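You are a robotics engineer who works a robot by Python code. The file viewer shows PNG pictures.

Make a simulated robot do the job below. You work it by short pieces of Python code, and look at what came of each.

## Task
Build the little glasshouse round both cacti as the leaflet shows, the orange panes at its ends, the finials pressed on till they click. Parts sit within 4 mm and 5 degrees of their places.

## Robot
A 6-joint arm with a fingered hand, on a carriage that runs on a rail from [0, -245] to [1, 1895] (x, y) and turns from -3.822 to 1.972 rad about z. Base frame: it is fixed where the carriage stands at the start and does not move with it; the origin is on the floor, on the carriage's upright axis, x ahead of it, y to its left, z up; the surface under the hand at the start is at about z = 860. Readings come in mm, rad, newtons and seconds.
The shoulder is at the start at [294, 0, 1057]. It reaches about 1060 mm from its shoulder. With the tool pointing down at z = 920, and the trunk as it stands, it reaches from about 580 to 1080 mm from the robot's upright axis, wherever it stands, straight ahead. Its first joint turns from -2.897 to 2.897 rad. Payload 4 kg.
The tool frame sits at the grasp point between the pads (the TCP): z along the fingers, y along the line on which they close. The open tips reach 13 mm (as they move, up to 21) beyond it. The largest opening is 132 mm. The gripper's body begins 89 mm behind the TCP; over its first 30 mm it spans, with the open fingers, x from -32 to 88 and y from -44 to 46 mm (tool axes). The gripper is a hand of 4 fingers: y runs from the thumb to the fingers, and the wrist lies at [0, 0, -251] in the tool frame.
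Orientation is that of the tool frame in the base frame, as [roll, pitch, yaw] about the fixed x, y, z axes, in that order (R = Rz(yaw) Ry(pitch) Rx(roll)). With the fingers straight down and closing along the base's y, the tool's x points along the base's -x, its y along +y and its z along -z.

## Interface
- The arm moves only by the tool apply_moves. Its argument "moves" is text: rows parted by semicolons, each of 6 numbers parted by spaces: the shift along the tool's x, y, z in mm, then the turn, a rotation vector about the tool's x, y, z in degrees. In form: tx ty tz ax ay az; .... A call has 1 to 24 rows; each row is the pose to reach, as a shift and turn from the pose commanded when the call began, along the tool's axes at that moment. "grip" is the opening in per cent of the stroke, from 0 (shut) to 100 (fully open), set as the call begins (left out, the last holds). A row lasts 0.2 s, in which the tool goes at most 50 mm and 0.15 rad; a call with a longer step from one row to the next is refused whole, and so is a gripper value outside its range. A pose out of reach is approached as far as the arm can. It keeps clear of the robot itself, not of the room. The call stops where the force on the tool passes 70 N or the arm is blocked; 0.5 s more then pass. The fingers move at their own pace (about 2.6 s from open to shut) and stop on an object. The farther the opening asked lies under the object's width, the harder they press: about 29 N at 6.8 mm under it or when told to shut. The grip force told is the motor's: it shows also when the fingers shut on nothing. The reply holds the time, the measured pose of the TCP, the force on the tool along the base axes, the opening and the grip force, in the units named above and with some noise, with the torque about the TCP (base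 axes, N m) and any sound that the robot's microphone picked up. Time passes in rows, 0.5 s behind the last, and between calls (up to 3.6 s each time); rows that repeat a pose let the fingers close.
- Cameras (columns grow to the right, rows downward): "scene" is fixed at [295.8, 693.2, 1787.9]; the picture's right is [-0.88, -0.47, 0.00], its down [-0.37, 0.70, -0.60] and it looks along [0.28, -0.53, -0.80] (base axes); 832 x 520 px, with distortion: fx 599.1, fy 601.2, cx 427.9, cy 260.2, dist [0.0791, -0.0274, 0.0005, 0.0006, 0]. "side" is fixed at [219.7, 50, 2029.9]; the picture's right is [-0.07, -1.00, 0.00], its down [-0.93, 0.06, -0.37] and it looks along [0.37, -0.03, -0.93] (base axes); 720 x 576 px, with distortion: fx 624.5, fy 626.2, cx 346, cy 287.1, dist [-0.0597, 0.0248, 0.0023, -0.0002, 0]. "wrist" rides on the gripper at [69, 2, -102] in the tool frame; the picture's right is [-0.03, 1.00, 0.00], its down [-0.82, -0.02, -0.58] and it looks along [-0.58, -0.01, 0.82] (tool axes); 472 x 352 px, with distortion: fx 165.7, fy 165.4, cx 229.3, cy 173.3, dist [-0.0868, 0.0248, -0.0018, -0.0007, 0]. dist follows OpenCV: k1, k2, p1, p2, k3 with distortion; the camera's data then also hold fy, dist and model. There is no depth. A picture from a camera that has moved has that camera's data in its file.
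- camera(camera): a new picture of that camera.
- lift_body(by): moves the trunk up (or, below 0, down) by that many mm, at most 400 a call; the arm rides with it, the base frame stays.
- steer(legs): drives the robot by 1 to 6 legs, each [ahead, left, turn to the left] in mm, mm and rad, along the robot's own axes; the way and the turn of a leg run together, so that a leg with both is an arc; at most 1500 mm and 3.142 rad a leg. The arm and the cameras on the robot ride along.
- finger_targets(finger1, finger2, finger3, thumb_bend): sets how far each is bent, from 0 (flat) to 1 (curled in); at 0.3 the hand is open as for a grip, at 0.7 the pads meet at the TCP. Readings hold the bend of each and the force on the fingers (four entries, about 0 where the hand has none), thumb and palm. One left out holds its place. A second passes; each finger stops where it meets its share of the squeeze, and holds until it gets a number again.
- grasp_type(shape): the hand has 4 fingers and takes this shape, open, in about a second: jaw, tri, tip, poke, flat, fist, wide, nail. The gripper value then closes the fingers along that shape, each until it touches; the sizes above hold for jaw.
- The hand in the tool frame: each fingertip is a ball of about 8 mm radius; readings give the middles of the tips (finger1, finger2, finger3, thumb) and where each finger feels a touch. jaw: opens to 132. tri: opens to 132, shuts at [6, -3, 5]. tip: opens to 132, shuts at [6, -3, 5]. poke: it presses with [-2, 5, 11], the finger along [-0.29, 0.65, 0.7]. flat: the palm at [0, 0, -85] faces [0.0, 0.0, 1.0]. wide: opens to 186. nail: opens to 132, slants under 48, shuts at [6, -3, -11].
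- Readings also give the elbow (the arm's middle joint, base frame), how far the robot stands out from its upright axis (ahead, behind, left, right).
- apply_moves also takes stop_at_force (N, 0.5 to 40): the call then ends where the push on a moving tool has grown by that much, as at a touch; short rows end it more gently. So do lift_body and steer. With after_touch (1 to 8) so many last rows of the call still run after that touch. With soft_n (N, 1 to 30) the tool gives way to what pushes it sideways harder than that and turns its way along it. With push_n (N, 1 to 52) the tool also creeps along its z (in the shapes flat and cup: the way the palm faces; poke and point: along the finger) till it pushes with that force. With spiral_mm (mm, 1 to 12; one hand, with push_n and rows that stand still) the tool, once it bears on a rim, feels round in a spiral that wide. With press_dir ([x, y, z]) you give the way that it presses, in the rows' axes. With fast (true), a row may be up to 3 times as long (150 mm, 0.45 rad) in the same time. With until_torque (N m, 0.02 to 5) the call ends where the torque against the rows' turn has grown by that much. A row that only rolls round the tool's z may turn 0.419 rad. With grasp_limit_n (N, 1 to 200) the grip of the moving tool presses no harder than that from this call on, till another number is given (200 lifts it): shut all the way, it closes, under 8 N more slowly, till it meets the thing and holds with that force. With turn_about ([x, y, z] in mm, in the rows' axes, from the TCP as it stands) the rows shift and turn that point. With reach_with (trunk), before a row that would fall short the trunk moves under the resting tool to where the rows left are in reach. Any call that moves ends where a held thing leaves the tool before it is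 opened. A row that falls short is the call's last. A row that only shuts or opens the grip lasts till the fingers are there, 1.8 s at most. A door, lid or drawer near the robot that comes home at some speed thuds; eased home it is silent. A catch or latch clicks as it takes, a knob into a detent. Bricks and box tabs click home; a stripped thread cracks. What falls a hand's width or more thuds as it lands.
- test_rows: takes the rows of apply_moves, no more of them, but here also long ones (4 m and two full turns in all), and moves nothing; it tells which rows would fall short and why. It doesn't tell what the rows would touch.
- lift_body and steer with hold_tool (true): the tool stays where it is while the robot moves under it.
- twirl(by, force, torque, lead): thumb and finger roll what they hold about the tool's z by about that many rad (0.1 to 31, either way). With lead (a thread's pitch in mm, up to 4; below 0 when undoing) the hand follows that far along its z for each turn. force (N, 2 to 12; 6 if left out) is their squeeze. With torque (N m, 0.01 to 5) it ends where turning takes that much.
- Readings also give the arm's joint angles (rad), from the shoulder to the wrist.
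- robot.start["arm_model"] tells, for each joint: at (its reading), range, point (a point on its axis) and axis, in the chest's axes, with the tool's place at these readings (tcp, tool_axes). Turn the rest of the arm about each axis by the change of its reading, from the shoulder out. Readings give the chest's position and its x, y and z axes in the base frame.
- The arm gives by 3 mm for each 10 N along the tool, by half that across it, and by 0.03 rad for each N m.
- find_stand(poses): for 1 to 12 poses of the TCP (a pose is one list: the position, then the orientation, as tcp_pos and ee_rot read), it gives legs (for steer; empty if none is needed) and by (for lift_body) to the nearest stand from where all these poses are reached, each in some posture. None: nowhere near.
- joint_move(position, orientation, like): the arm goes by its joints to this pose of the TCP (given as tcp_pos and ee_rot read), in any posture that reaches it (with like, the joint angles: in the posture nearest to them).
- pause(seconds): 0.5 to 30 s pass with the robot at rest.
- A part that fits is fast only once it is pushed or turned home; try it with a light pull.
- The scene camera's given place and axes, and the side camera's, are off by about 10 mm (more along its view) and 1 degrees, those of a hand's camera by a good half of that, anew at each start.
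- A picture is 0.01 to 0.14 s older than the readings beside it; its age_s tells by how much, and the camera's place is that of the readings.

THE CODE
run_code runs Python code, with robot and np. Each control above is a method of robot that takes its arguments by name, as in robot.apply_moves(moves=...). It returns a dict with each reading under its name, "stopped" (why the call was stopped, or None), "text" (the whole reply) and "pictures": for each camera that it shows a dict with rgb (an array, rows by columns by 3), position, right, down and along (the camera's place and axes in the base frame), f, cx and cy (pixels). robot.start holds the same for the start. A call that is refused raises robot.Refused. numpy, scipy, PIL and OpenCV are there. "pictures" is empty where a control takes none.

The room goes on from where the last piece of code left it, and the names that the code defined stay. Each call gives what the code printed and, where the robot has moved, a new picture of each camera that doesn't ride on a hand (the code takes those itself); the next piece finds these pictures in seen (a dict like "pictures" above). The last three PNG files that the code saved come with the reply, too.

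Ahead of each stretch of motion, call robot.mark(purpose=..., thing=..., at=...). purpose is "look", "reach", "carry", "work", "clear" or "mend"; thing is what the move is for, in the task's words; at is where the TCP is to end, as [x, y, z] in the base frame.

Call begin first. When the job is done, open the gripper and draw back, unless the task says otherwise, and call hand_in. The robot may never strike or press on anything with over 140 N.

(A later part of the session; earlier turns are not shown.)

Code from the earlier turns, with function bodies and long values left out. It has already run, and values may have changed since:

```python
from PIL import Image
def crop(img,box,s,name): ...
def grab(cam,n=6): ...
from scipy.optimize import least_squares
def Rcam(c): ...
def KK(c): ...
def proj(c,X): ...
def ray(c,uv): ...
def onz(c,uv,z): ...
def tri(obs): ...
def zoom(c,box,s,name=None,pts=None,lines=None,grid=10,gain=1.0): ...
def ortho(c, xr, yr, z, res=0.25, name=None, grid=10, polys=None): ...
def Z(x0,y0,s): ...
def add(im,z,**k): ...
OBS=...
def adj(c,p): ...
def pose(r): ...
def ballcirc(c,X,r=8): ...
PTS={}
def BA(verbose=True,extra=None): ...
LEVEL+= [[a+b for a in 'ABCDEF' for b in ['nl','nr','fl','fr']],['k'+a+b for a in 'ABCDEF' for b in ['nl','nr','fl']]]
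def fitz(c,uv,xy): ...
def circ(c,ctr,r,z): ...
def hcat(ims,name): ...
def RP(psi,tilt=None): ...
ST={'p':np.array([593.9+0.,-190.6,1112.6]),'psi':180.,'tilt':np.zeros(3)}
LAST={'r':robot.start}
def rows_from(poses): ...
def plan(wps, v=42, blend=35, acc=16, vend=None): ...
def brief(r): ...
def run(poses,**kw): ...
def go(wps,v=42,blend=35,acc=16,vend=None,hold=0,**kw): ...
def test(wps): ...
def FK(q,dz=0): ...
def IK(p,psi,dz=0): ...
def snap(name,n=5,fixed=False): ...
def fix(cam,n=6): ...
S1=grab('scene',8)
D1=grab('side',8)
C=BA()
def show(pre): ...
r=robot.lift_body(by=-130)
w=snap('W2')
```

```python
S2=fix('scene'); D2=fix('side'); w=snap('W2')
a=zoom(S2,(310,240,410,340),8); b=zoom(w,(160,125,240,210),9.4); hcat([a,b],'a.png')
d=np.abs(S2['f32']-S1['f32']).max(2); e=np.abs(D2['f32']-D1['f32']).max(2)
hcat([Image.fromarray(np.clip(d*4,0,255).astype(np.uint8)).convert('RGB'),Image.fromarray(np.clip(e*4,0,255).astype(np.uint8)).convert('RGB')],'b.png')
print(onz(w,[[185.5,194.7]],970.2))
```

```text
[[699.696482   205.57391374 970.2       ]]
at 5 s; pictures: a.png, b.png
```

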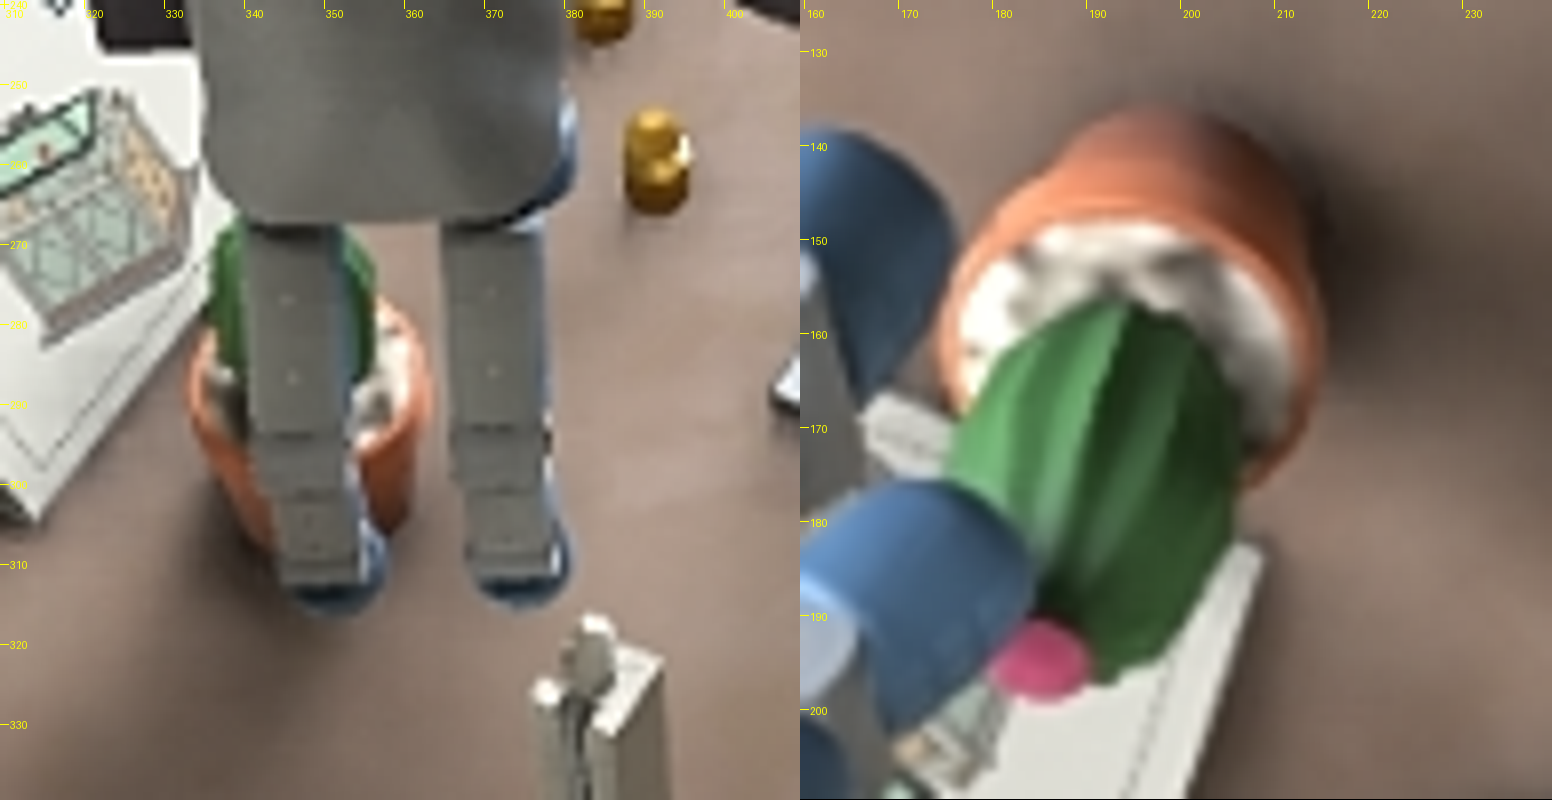

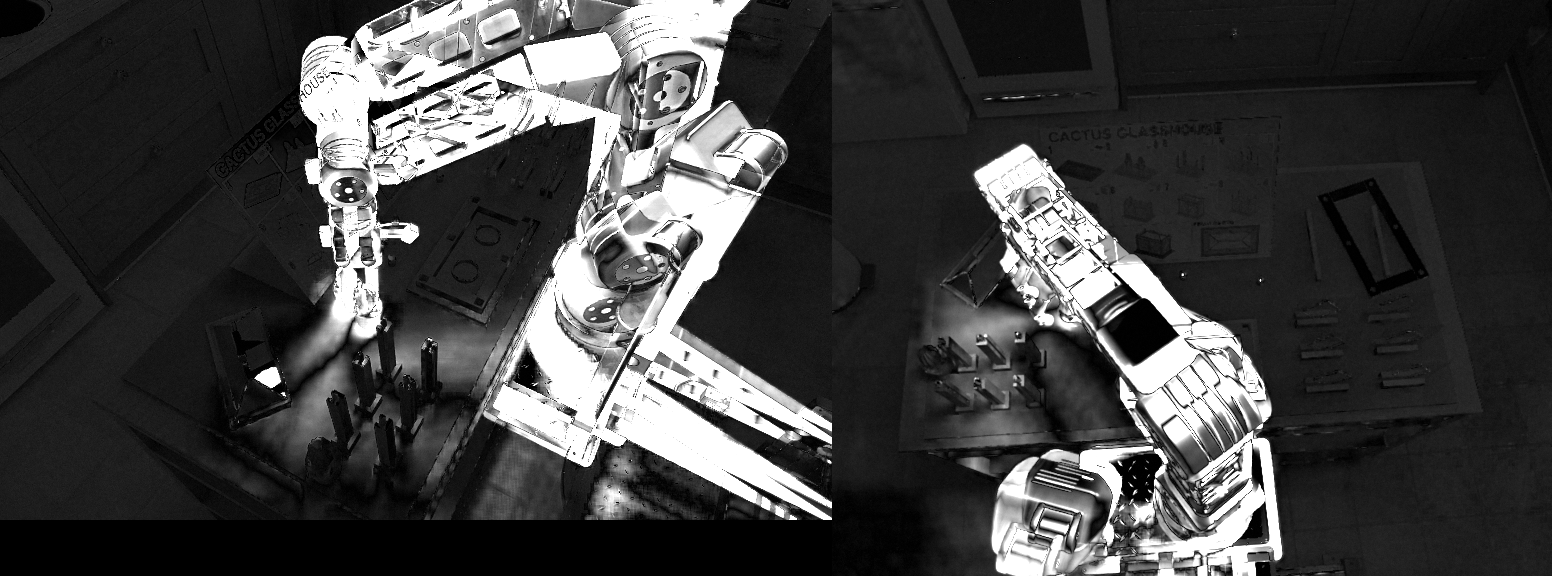

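```python
w=C['W2']
def fitcirc(obs,x0,fixr=None,fixz=None):
    def f(v):
        out=[]
        for c,uv in obs:
            P=onz(c,uv,v[2] if fixz is None else fixz); out.append(np.hypot(P[:,0]-v[0],P[:,1]-v[1])-(v[3] if fixr is None else fixr))
        return np.r_[np.concatenate(out),1e-3*(v[2:]-np.array(x0[2:]))]
    s=least_squares(f,x0); return s.x.round(1),np.round(np.abs(s.fun).max(),2)
za=Z(310,240,8); zb=lambda X,Y:Z(160,125,9.4)(X-800,Y)
print(fitcirc([(w,np.array([zb(936,345),zb(965,270),zb(1030,215),zb(1120,196),zb(1230,215),zb(1300,275),zb(1326,350),zb(1300,440)])),(S2,np.array([za(187,385),za(432,370),za(405,315),za(400,425),za(210,435)]))],[699,204,911,26]))
zoom(w,(130,0,200,80),10,'a.png',grid=5); zoom(w,(280,0,440,160),8,'b.png')
zoom(w,(20,80,150,130),10,'c.png')
```

```text
(array([698.7, 205. , 912.8,  26.2]), np.float64(1.78))
at 5 s; pictures: a.png, b.png, c.png
```

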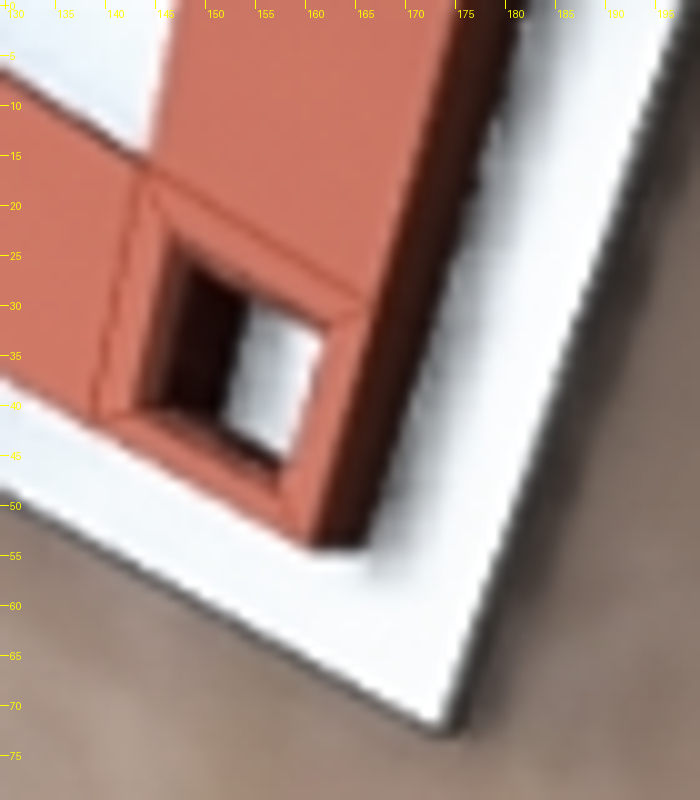

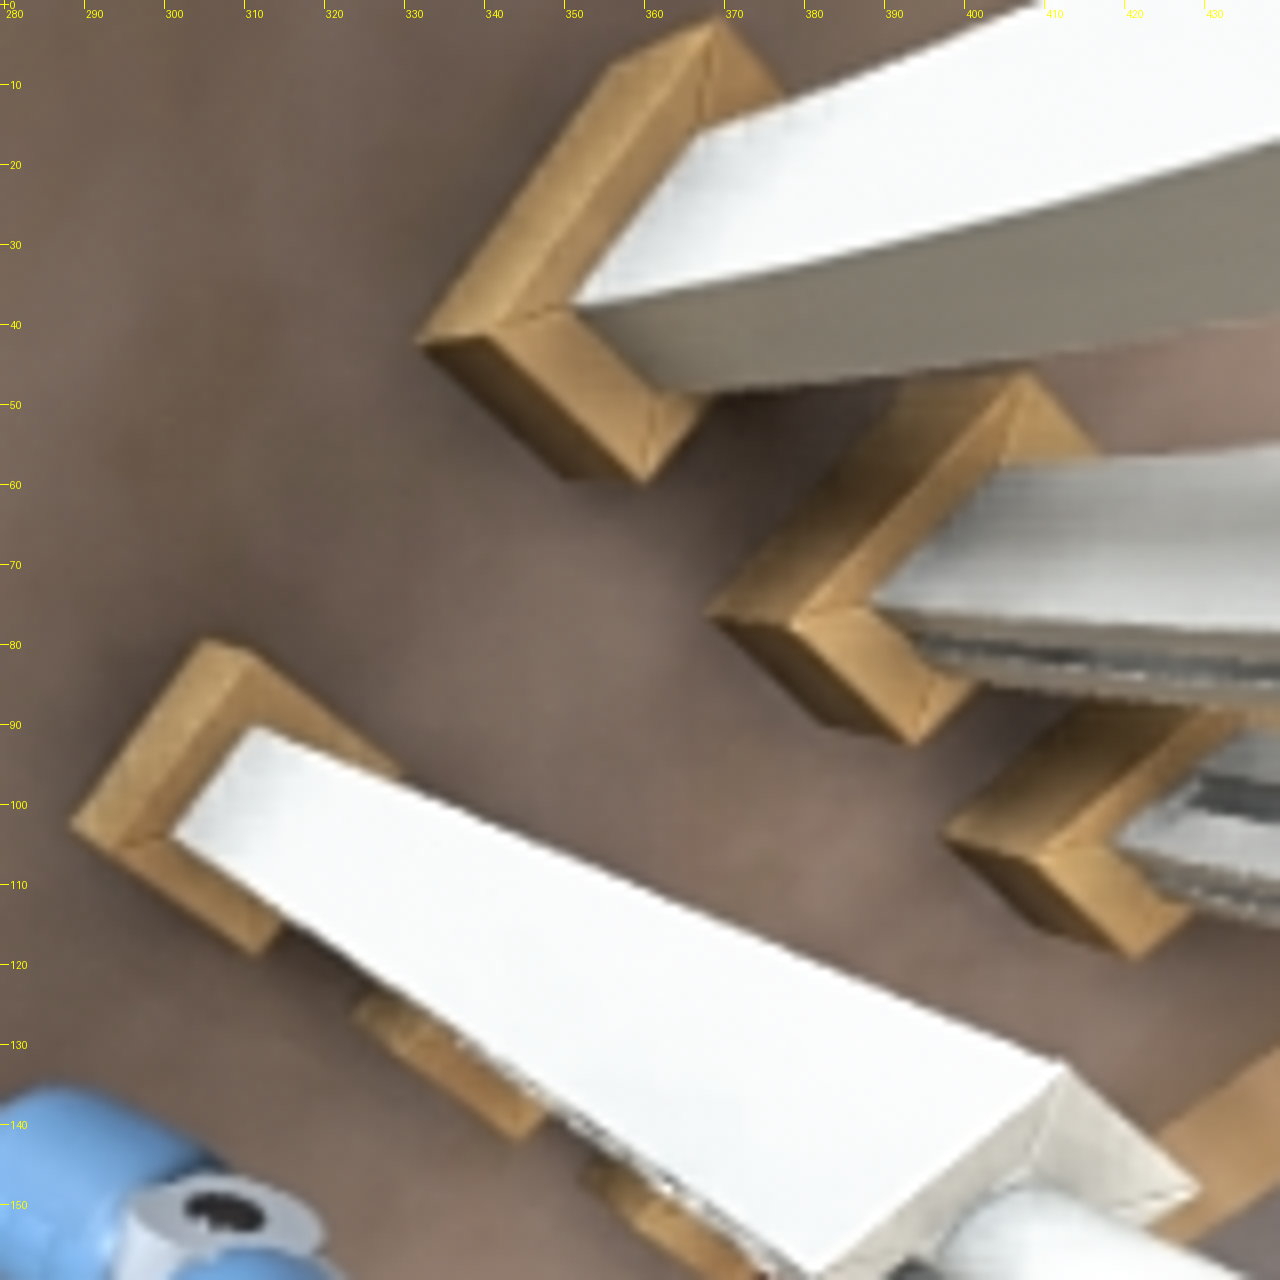

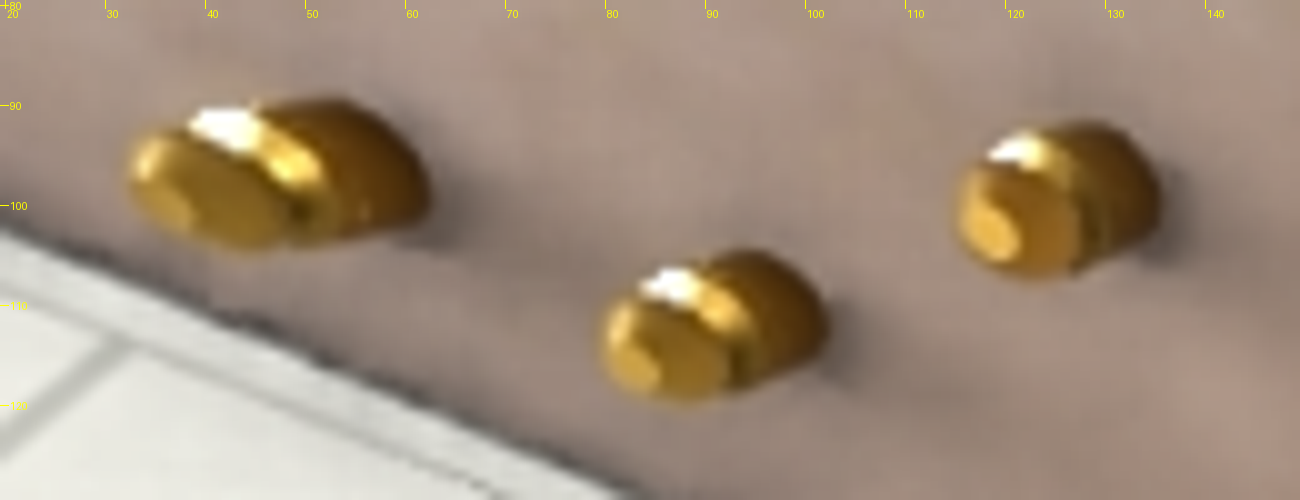

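```python
OBS[:]=[(i,{'kFfr':'bFfr','kCfr':'bCfr','kEfr':'bEfr'}.get(n,n) if i=='W1' else n,uv) for i,n,uv in OBS if not (i=='W1' and n in('fl1','kCnr'))]
add('W2',Z(130,0,10),sFL=(229,368),pFL=(440,728))
add('W2',Z(280,0,8),kFnr=(717,18),bFfr=(415,342),kFfl=(645,486),bEfr=(706,612),kEfl=(916,745),kDfl=(1137,960),bCfr=(70,823),kCnr=(247,648),kCfl=(256,956),kBfl=(520,1142),Cnr=(1062,1060),Cnl=(1200,1188),Cfr=(808,1278))
C=BA(); show(['s','p','rL','rR','b']); show('ABCDEF')
ST['p']=np.array([646.5,224.2,982.6])
robot.mark(purpose='reach',thing='first cactus',at=[699,205,906])
r=go([((660,219,1000),205),((699,205,1000),185),((699,205,906),180)],v=30,blend=20,vend=10)
w=snap('W3'); zoom(w,(0,0,472,352),2.5,'a.png',grid=20)
```

```text
scene [11.3  2.6 15.1] [-0.7  -0.06 -0.07]
side [-8.7 -5.   9.5] [-0.52 -0.4   0.12]
wrist [  2.7  -1.8 -12.3] [ 0.29 -0.16  0.28]
tipd [1.16747487e+00 5.41619771e-04] cost 99.15811078575643
S0 rms 0.22 [] 
D0 rms 0.27 [('kAnr', array([-1.2, -0.2]))] 
W0 rms 0.22 [] [ 0.1  0.1 -0.2]
W1 rms 0.23 [] [-0.  0. -0.]
W2 rms 0.15 [] [-0.1 -0.2  0.2]
pFL [619.8 138.8 876.6] | pFR [ 619.  -129.7  876.6] | pNL [461.9 139.3 876.7] | pNR [ 462.4 -129.7  876.5] | rL [540.1  55.7 883.3] | rR [540.  -44.6 883.3] | sFL [595.9 114.8 895.6] | sFM [596.2   5.  895.3] | sFR [ 595.7 -104.6  895.4] | sNL [486.5 115.1 895.4] | sNM [486.    5.8 895.5] | sNR [ 486.2 -104.7  895.4] | bCfr [582.1 278.6 867. ] | bEfr [507.1 343.6 868.3] | bFfr [505.3 280.7 862.5] | 
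Anl [ 557.3  434.1 1015.6] | Anr [ 557.2  415.9 1015.5] | Bnl [ 557.1  369.5 1015.7] | Bnr [ 557.   351.1 1015.6] | Cfl [ 575.4  304.4 1015.6] | Cnl [ 557.4  304.4 1015.5] | Cnr [ 557.1  285.9 1015.5] | Dnl [ 482.4  434.3 1015.7] | Dnr [ 482.4  416.2 1015.5] | Enl [ 482.4  369.4 1015.6] | Enr [ 482.1  351.6 1015.5] | Ffl [ 500.5  304.2 1015.4] | Fnl [ 482.5  304.7 1015.7] | Fnr [ 482.3  286.4 1015.5] | Afl [ 575.7  433.8 1015.6] | Dfl [ 500.5  434.1 1015.7] | Efl [ 500.5  368.8 1015.6] | Efr [ 499.9  351.7 1015.8] | Ffr [ 500.3  286.8 1015.7] | Cfr [ 575.5  286.2 1015.7] | 
t 7.5 tcp [699.3 203.7 905.6] err [ 0.3 -1.3 -0.4] rot [ 0.03 -0.23  0.21] F [0.2, 0.3, 0.2] T [0.02, 0.03, 0.0] gap 77.7 gf 0.0 stop None
    joints allow a turn about the tool's z of: [4.014, -1.92]
at 7 s; pictures: scene, side, a.png
```

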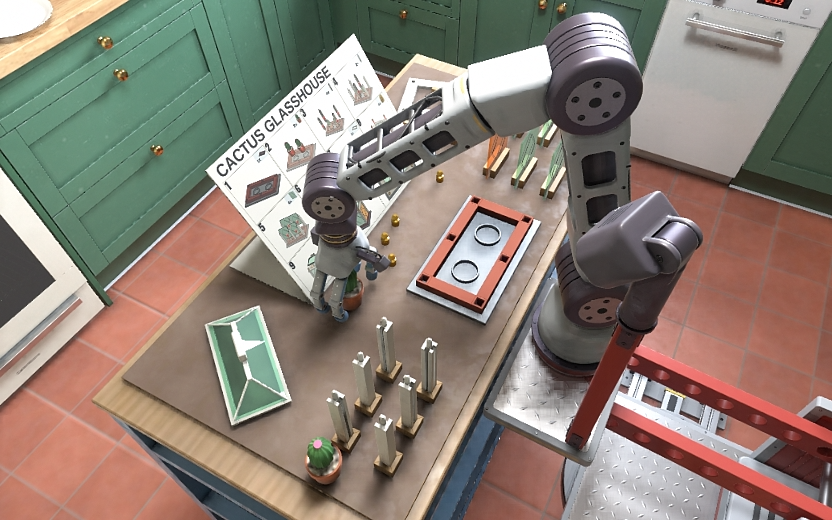

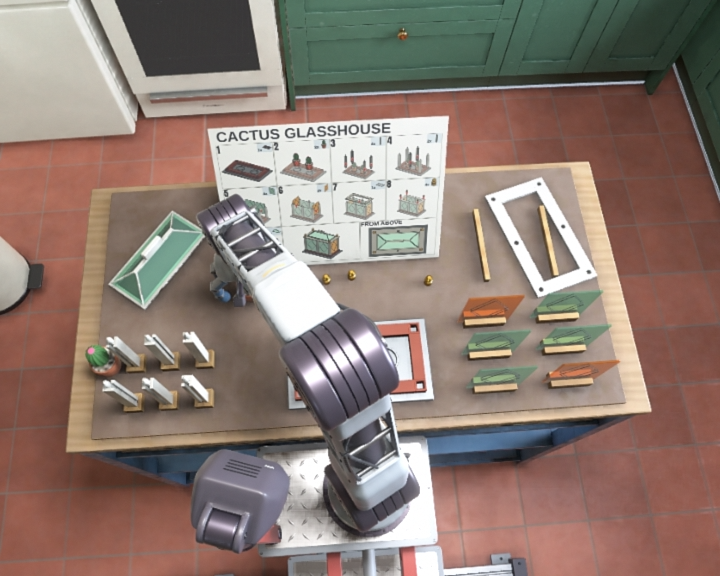

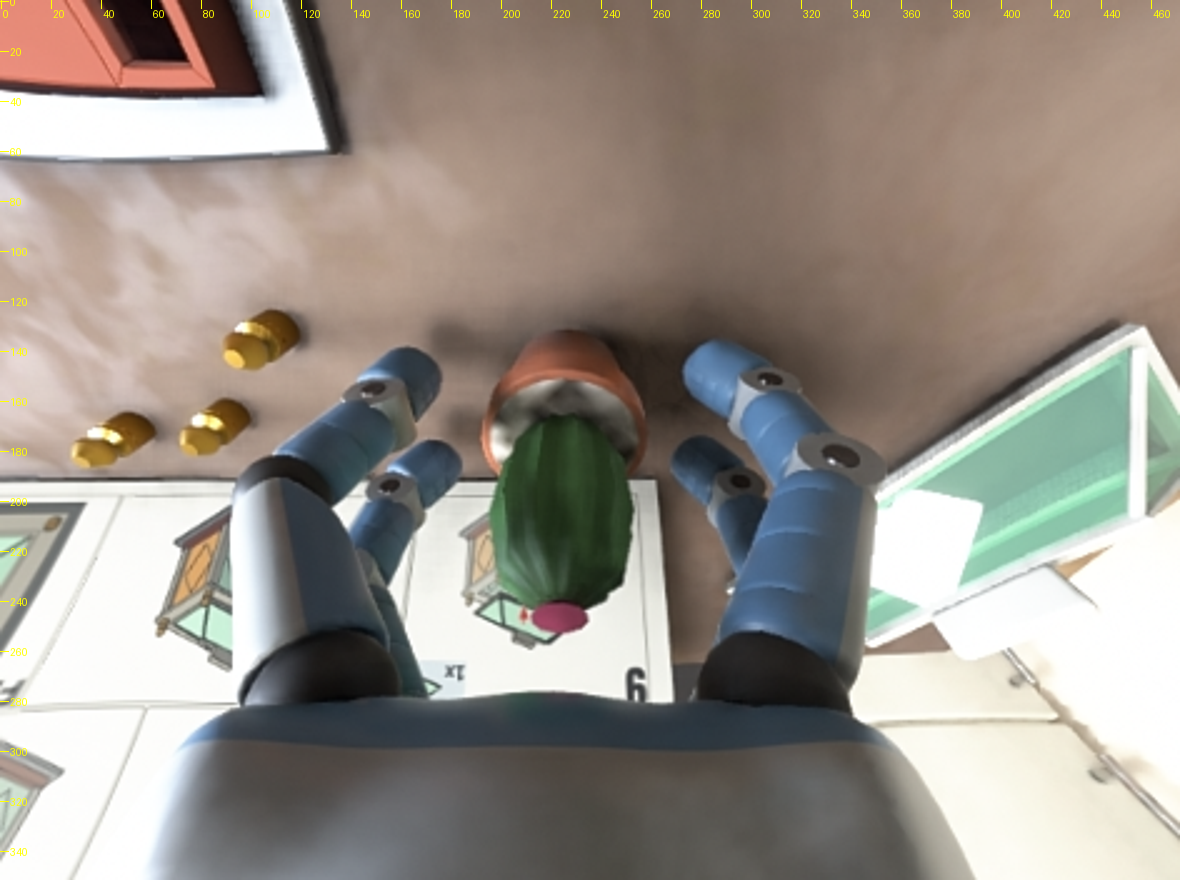

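```python
test([((699,205,990),180),((540,-44,990),180),((540,-44,912),180),((540,-44,1050),180),((540,56,1050),90),((540,56,912),90),((486,6,1100),90),((486,6,1005),90),((486,6,1005),180)])
print(IK(np.array([540-25,-44,912.]),180,-130),IK(np.array([486-25,6,1005.]),180,-130))
def hold(n=1,**kw): return run([(ST['p'],ST['psi'],ST['tilt'])]*n,**kw)
def fing(r=None):
    r=r or LAST['r']; print(r['shape'],r['bend'],r['finger forces'],r['fingertips'])
r=hold(1,grip=20,grasp_limit_n=14); fing()
w=snap('W4'); zoom(w,(140,100,320,280),5,'a.png',grid=20)
```

```text
every row is in reach
fingertips at the last pose, as now bent (base frame): [[469.0, 51.0, 999.0], [505.0, 51.0, 999.0], [505.0, -41.0, 999.0], [469.0, -42.0, 999.0]]
(array([ 0.2 , -0.35,  2.51,  0.98, -1.77]), np.float64(0.0)) (array([-0.04, -0.61,  2.4 ,  1.35, -1.54]), np.float64(0.0))
t 9.0 tcp [699.3 203.7 905.2] err [ 0.3 -1.3 -0.8] rot [ 0.03 -0.23  0.21] F [-0.3, 0.8, -0.3] T [-0.02, 0.01, -0.01] gap 34.2 gf 9.7 stop None
    mean force: [0.07, 0.5, 0.12]
    touch: [[14.9, 20.1, 2.0], [-15.1, 17.5, 2.3], [-15.1, -17.6, 1.2], [16.0, -20.1, 2.5]]
    joints allow a turn about the tool's z of: [4.014, -1.92]
jaw [0.61, 0.62, 0.62, 0.6] [6.8, 6.6, 5.0, 0.1, 6.4, 0.0] [[18.4, 24.3, 5.1], [-17.9, 22.4, 3.9], [-18.2, -22.4, 3.6], [19.1, -24.1, 5.4]]
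at 9 s; pictures: scene, side, a.png
```

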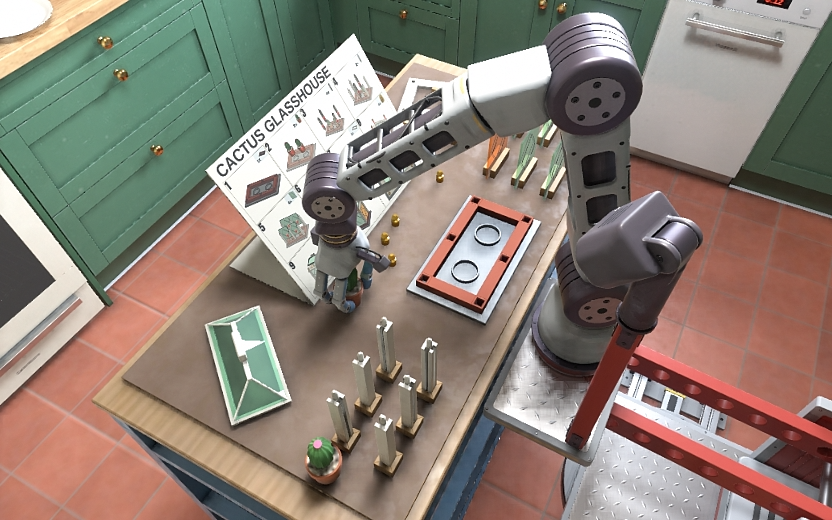

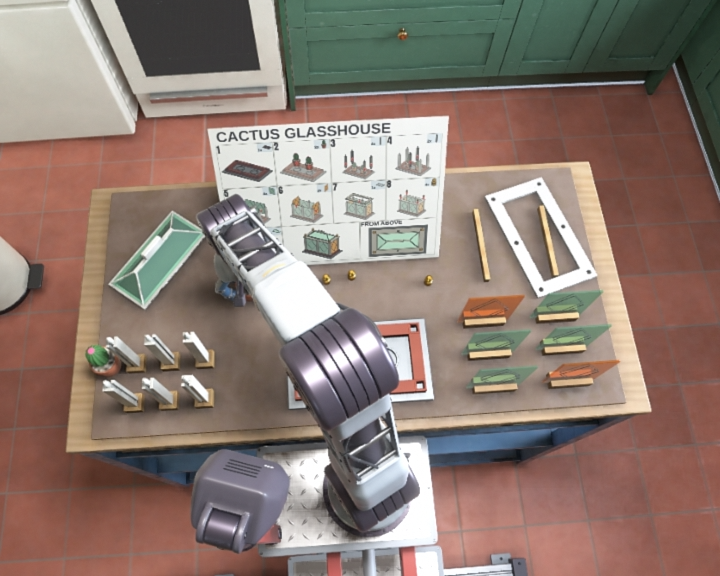

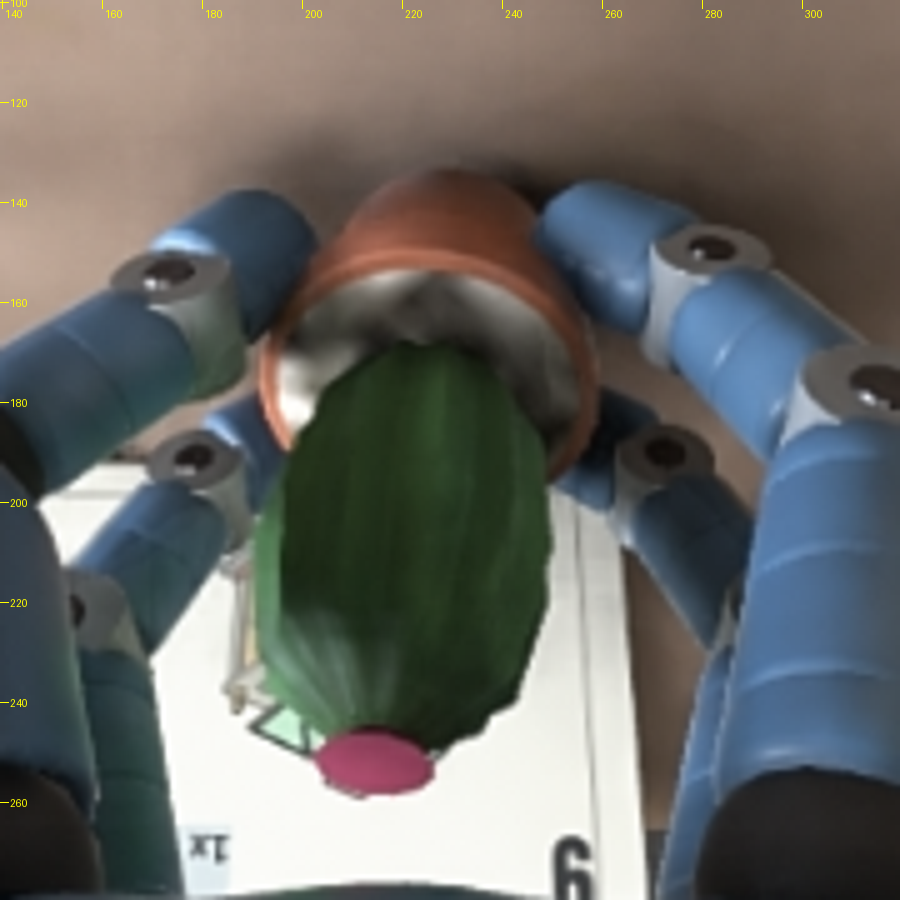

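```python
robot.mark(purpose='carry',thing='first cactus',at=[540,-45,915])
r=go([((699,205,975),180),((540,-45,975),180),((540,-45,940),180)],v=38,blend=40,vend=10); fing()
w=snap('W5'); zoom(w,(0,0,472,352),3,'a.png',grid=20,pts=proj(w,[PTS[n] for n in PTS if n[0] in 'spr']))
```

```text
t 12.1 tcp [540.5 -45.1 939.9] err [ 0.5 -0.1 -0.1] rot [ 0.03 -0.23  0.21] F [0.2, 0.0, -1.0] T [0.01, -0.04, 0.02] gap 33.9 gf 13.7 stop None
    touch: [[14.7, 18.6, 2.3], [-15.3, 18.3, 1.0], [-15.2, -16.3, 2.5], [16.4, -20.1, -2.1]]
    joints allow a turn about the tool's z of: [4.712, -1.222]
jaw [0.62, 0.63, 0.64, 0.6] [10.1, 9.5, 9.0, 0.0, 10.3, 0.1] [[17.7, 22.1, 3.8], [-18.6, 21.1, 4.3], [-17.9, -19.8, 2.5], [18.6, -22.1, 3.8]]
at 12 s; pictures: scene, side, a.png
```

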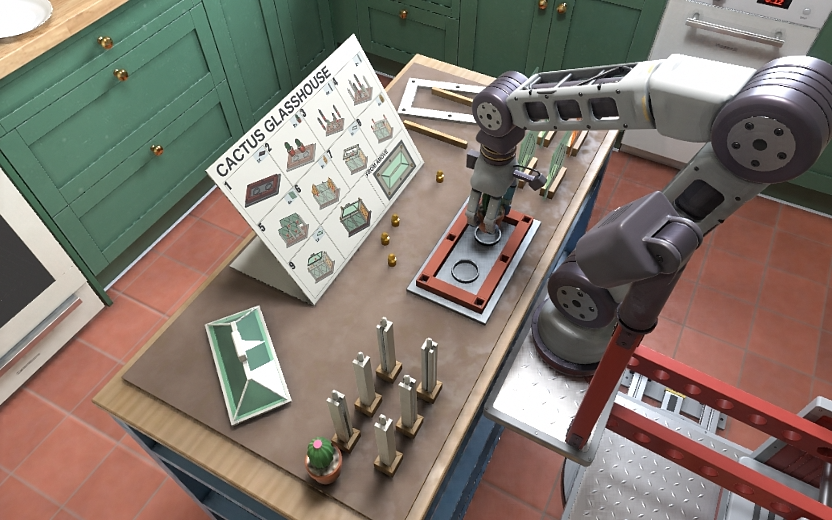

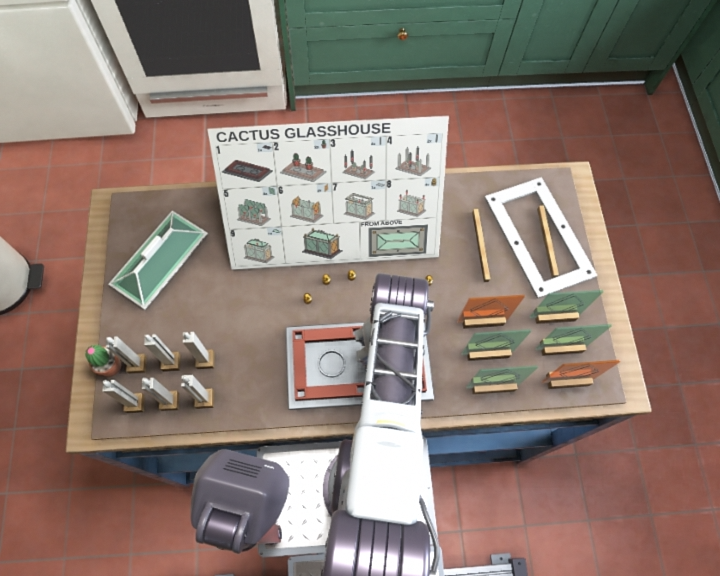

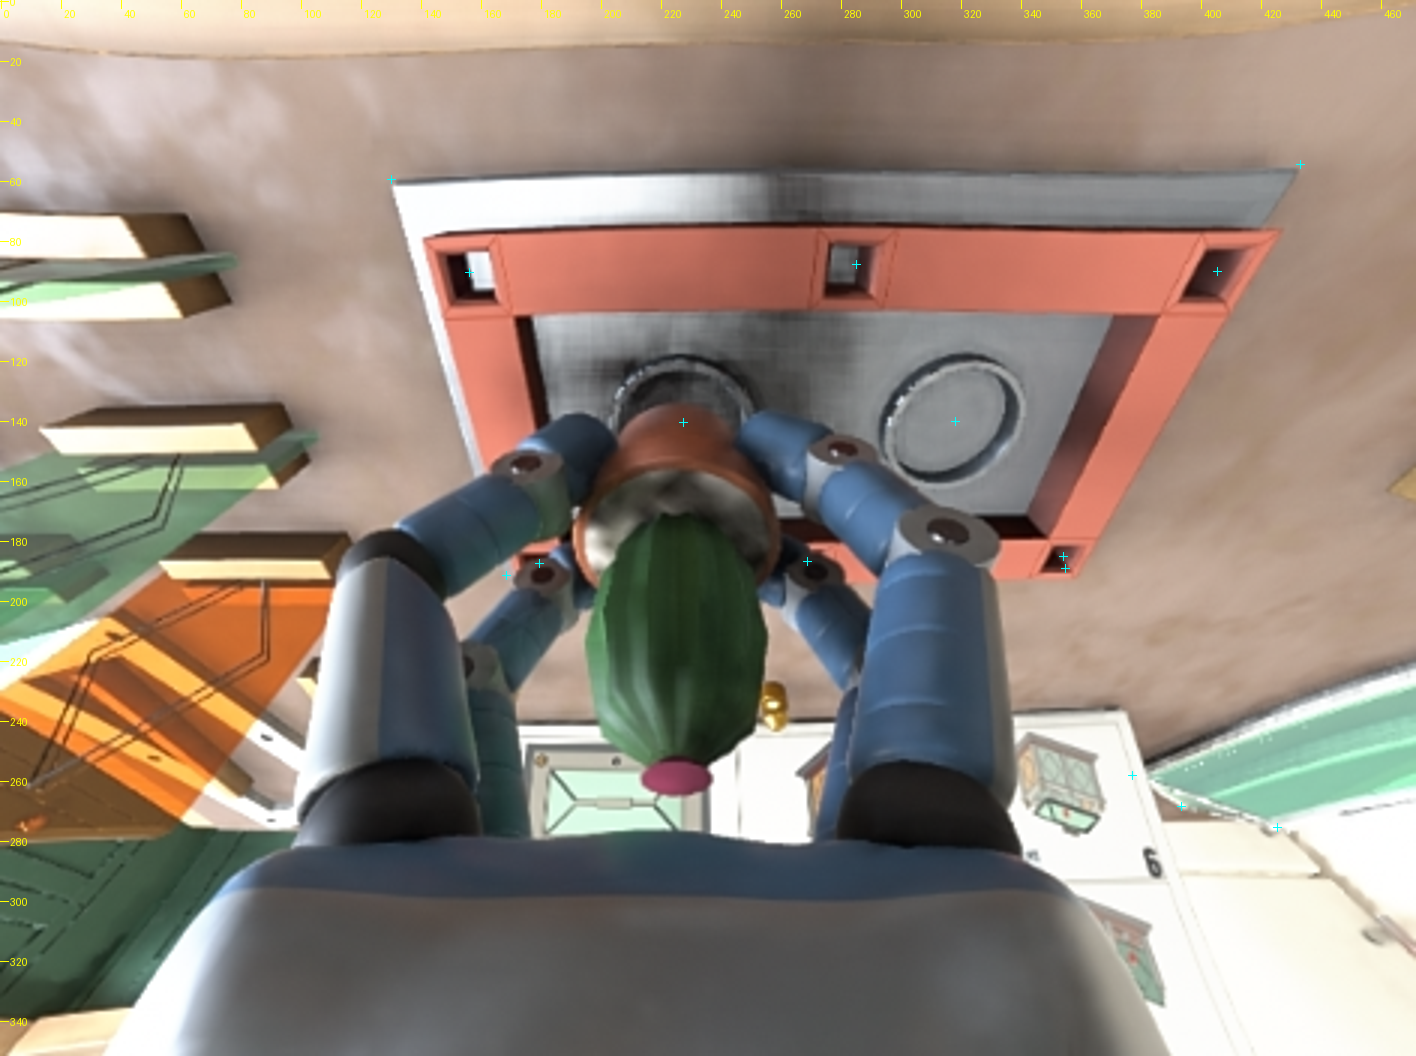

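```python
w=C['W5']
zoom(w,(125,45,305,125),8,'a.png'); zoom(w,(285,45,445,200),8,'b.png')
a=zoom(C['W3'],(180,110,275,270),7); b=zoom(w,(180,110,275,270),7); hcat([a,b],'c.png')
```

```text
at 12 s; pictures: a.png, b.png, c.png
```

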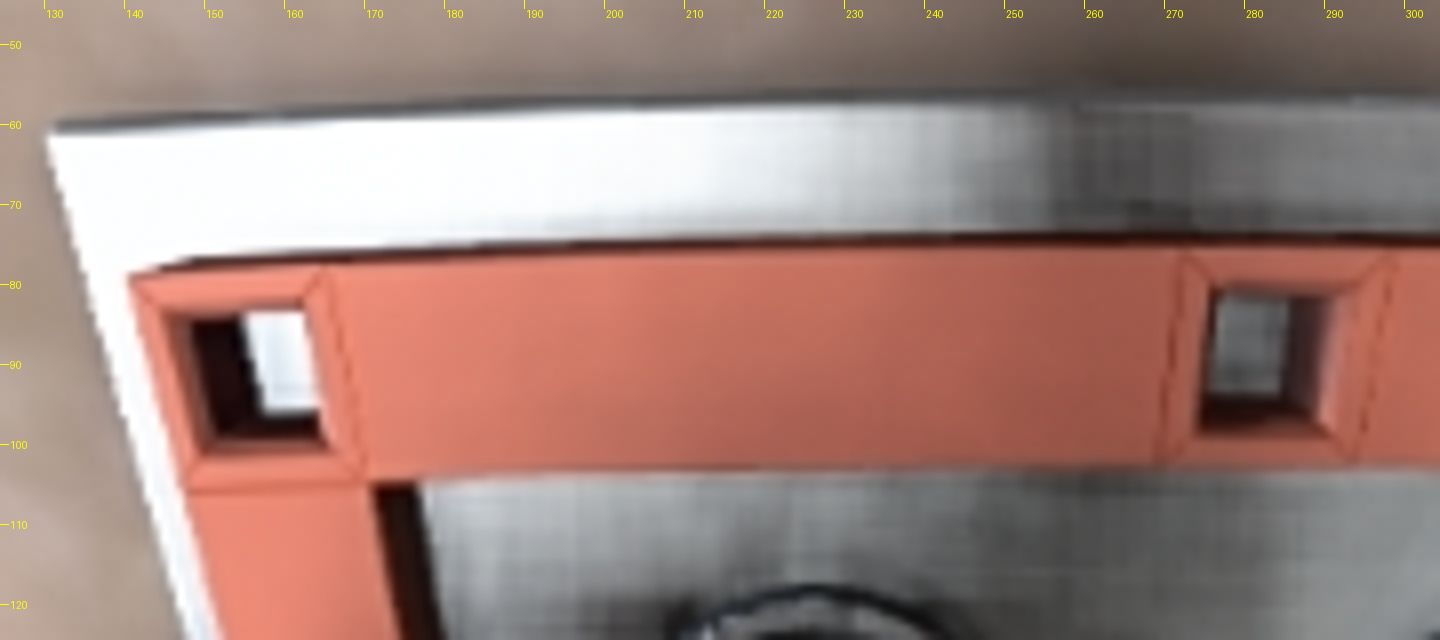

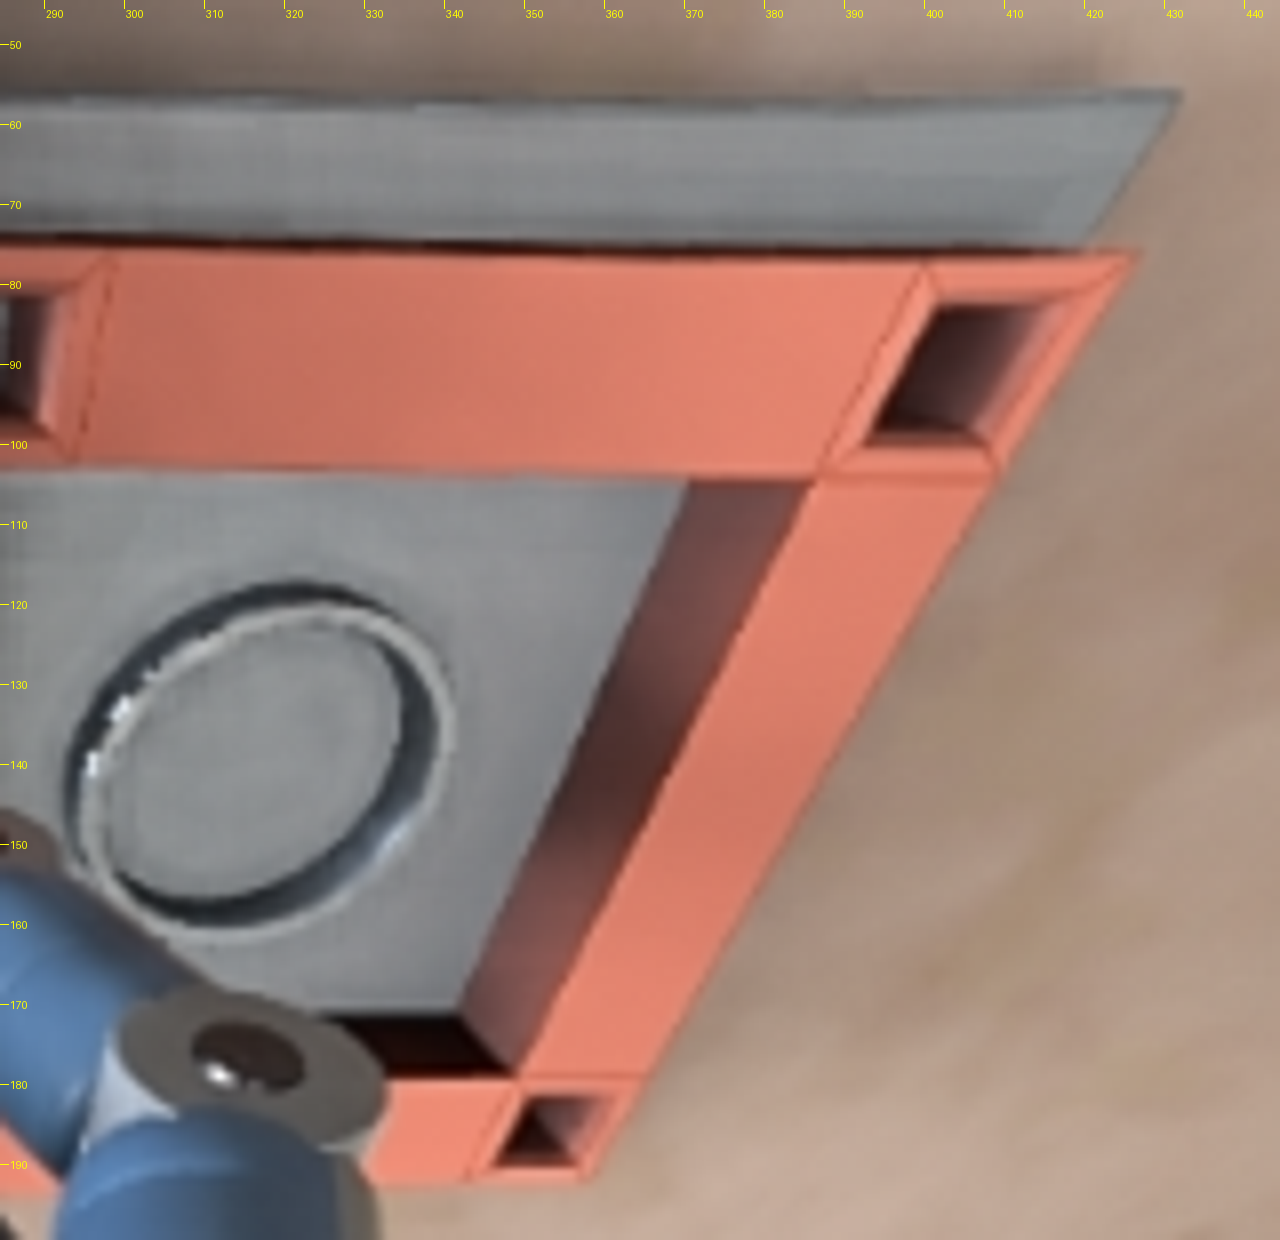

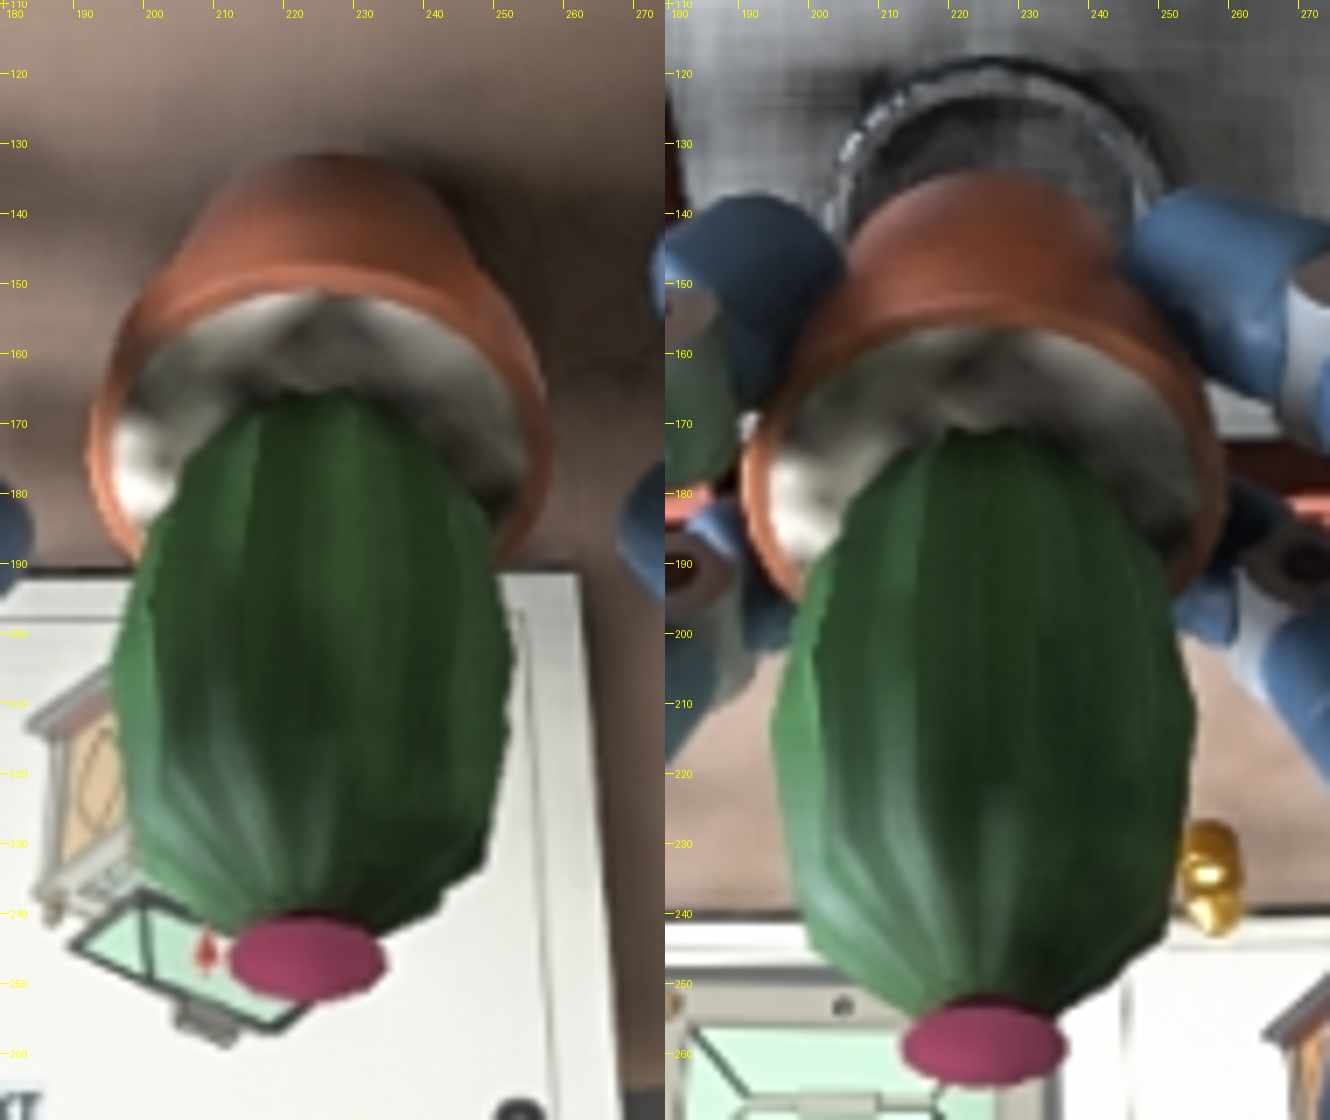

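```python
def diag(z,a,b,c,d):
    H=lambda p:np.r_[z(*p),1]; x=np.cross(np.cross(H(a),H(c)),np.cross(H(b),H(d))); return x[:2]/x[2]
z1=Z(125,45,8); z2=Z(285,45,8)
OBS+=[('W5','sNR',diag(z1,(127,272),(325,266),(369,482),(186,492))),('W5','sNM',diag(z1,(1182,250),(1397,250),(1354,466),(1161,464))),('W5','sNL',diag(z2,(922,261),(1143,249),(1001,480),(817,479))),('W5','sFL',diag(z2,(521,1077),(649,1075),(595,1187),(463,1186)))]
add('W5',z1,pNR=(46,137),oNR=(127,272),iNR=(369,482)); add('W5',z2,pNL=(1184,93),oNL=(1143,249),oFL=(595,1187),iNL=(817,479),iFL=(521,1077))
add('W2',Z(130,0,10),oFL=(311,549),iFL=(151,161))
add('S0',Z(400,185,9),oFL=(144,858),oNL=(737,1122),iNL=(690,991),iFL=(298,822),iNR=(1070,322),oNR=(1203,293))
add('D0',Z(280,260,8),iFL=(199,647),iNL=(213,1014),oFL=(100,566),oNL=(121,1114))
LEVEL[0]+=['oNR','oNL','oFL','iNR','iNL','iFL']
C=BA(); show(['s','p','rL','rR','o','i']); show('ABCDEF')
w=C['W5']
print('ring L',fitcirc([(w,np.array([z2(*p) for p in [(320,610),(410,640),(447,730),(390,850),(220,935),(110,895),(92,770),(170,660)]]))],[540,55,883,24],fixz=PTS['rL'][2]))
z3=lambda X,Y:Z(180,110,7)(X-665,Y)
print('ring R',fitcirc([(w,np.array([z3(*p) for p in [(838,210),(852,150),(905,100),(995,78),(1080,100),(1130,150),(1147,200)]]))],[540,-45,883,24],fixz=PTS['rL'][2]))
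print('pot foot',fitcirc([(w,np.array([z3(*p) for p in [(860,230),(915,185),(995,168),(1070,188),(1110,228)]]))],[540,-45,904,19],fixz=904.5))
```

```text
scene [11.7  2.1 16.6] [-0.71 -0.06 -0.04]
side [-8.8 -5.1 10.6] [-0.51 -0.42  0.15]
wrist [  2.7  -2.1 -12.7] [ 0.24 -0.11  0.31]
tipd [ 1.10529996 -0.2393669 ] cost 111.8774002210397
S0 rms 0.22 [] 
D0 rms 0.27 [('kAnr', array([-1.2, -0.2]))] 
W0 rms 0.23 [] [0.1 0.4 0. ]
W1 rms 0.23 [] [-0.1  0.  -0. ]
W2 rms 0.16 [] [-0.1 -0.1  0.1]
W5 rms 0.19 [] [ 0.1 -0.4 -0.1]
pFL [619.3 138.2 877.2] | pFR [ 618.8 -129.9  877.3] | pNL [461.9 138.6 877.4] | pNR [ 462.6 -129.9  877.2] | rL [539.9  55.2 883.9] | rR [539.8 -44.9 884. ] | sFL [595.4 114.3 896.1] | sFM [595.9   4.6 895.9] | sFR [ 595.6 -104.9  895.9] | sNL [486.3 114.5 896. ] | sNM [486.1   4.8 896. ] | sNR [ 486.3 -104.9  896. ] | iFL [584.2 103.7 896. ] | iNL [496.9 103.7 896. ] | iNR [497.3 -94.3 896. ] | oFL [606.4 125.7 896.3] | oNL [474.9 126.  895.7] | oNR [ 475.1 -115.6  896. ] | 
Anl [ 556.9  433.1 1016. ] | Anr [ 556.9  414.9 1015.9] | Bnl [ 556.8  368.6 1016.1] | Bnr [ 556.7  350.2 1016.1] | Cfl [ 575.1  303.6 1016.1] | Cnl [ 557.1  303.6 1016. ] | Cnr [ 556.8  285.2 1016. ] | Dnl [ 482.2  433.3 1016.1] | Dnr [ 482.2  415.1 1015.9] | Enl [ 482.2  368.5 1016.1] | Enr [ 482.   350.7 1015.9] | Ffl [ 500.3  303.4 1015.9] | Fnl [ 482.3  303.9 1016.1] | Fnr [ 482.1  285.6 1015.9] | Afl [ 575.3  432.8 1016. ] | Dfl [ 500.3  433.  1016.1] | Efl [ 500.2  367.9 1016. ] | Efr [ 499.7  350.8 1016.2] | Ffr [ 500.   286.1 1016.1] | Cfr [ 575.1  285.5 1016.1] | 
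ring L (array([541.2,  55. , 883. ,  24.8]), np.float64(0.43))
ring R (array([540.5, -45.8, 883. ,  24.2]), np.float64(0.39))
pot foot (array([542.7, -46.2, 904. ,  20.8]), np.float64(0.28))
at 12 s; pictures: none, as the robot has not moved
```

```python
r=go([((539,-44.5,925),180),((539,-44.5,907),180)],v=5,blend=5,stop_at_force=3); fing()
w=snap('W6'); zoom(w,(140,90,320,280),5,'a.png',grid=20)
```

```text
t 14.2 tcp [540.6 -45.6 910.5] err [ 1.6 -1.1  3.5] rot [ 0.03 -0.34  0.21] F [0.9, -0.2, -0.8] T [0.0, 0.0, -0.04] gap 34.0 gf 14.2 stop stopped in row 7: the force on the tool changed by as much as was asked; the commanded pose now lies on the row's line, as far along as the tool got
    touch: [[14.6, 18.3, 2.1], [-14.9, 18.0, 0.9], [-14.8, -15.9, 2.7], [15.2, -20.2, -2.2]]
    joints allow a turn about the tool's z of: [4.712, -1.222]
    stopped in row 7: the force on the tool changed by as much as was asked; the commanded pose now lies on the row's line, as far along as the tool got
jaw [0.62, 0.63, 0.64, 0.6] [11.1, 10.1, 9.6, 0.1, 11.3, 0.0] [[17.7, 22.1, 3.8], [-18.6, 21.1, 4.3], [-17.9, -19.8, 2.5], [18.6, -22.1, 3.8]]
at 14 s; pictures: scene, side, a.png
```

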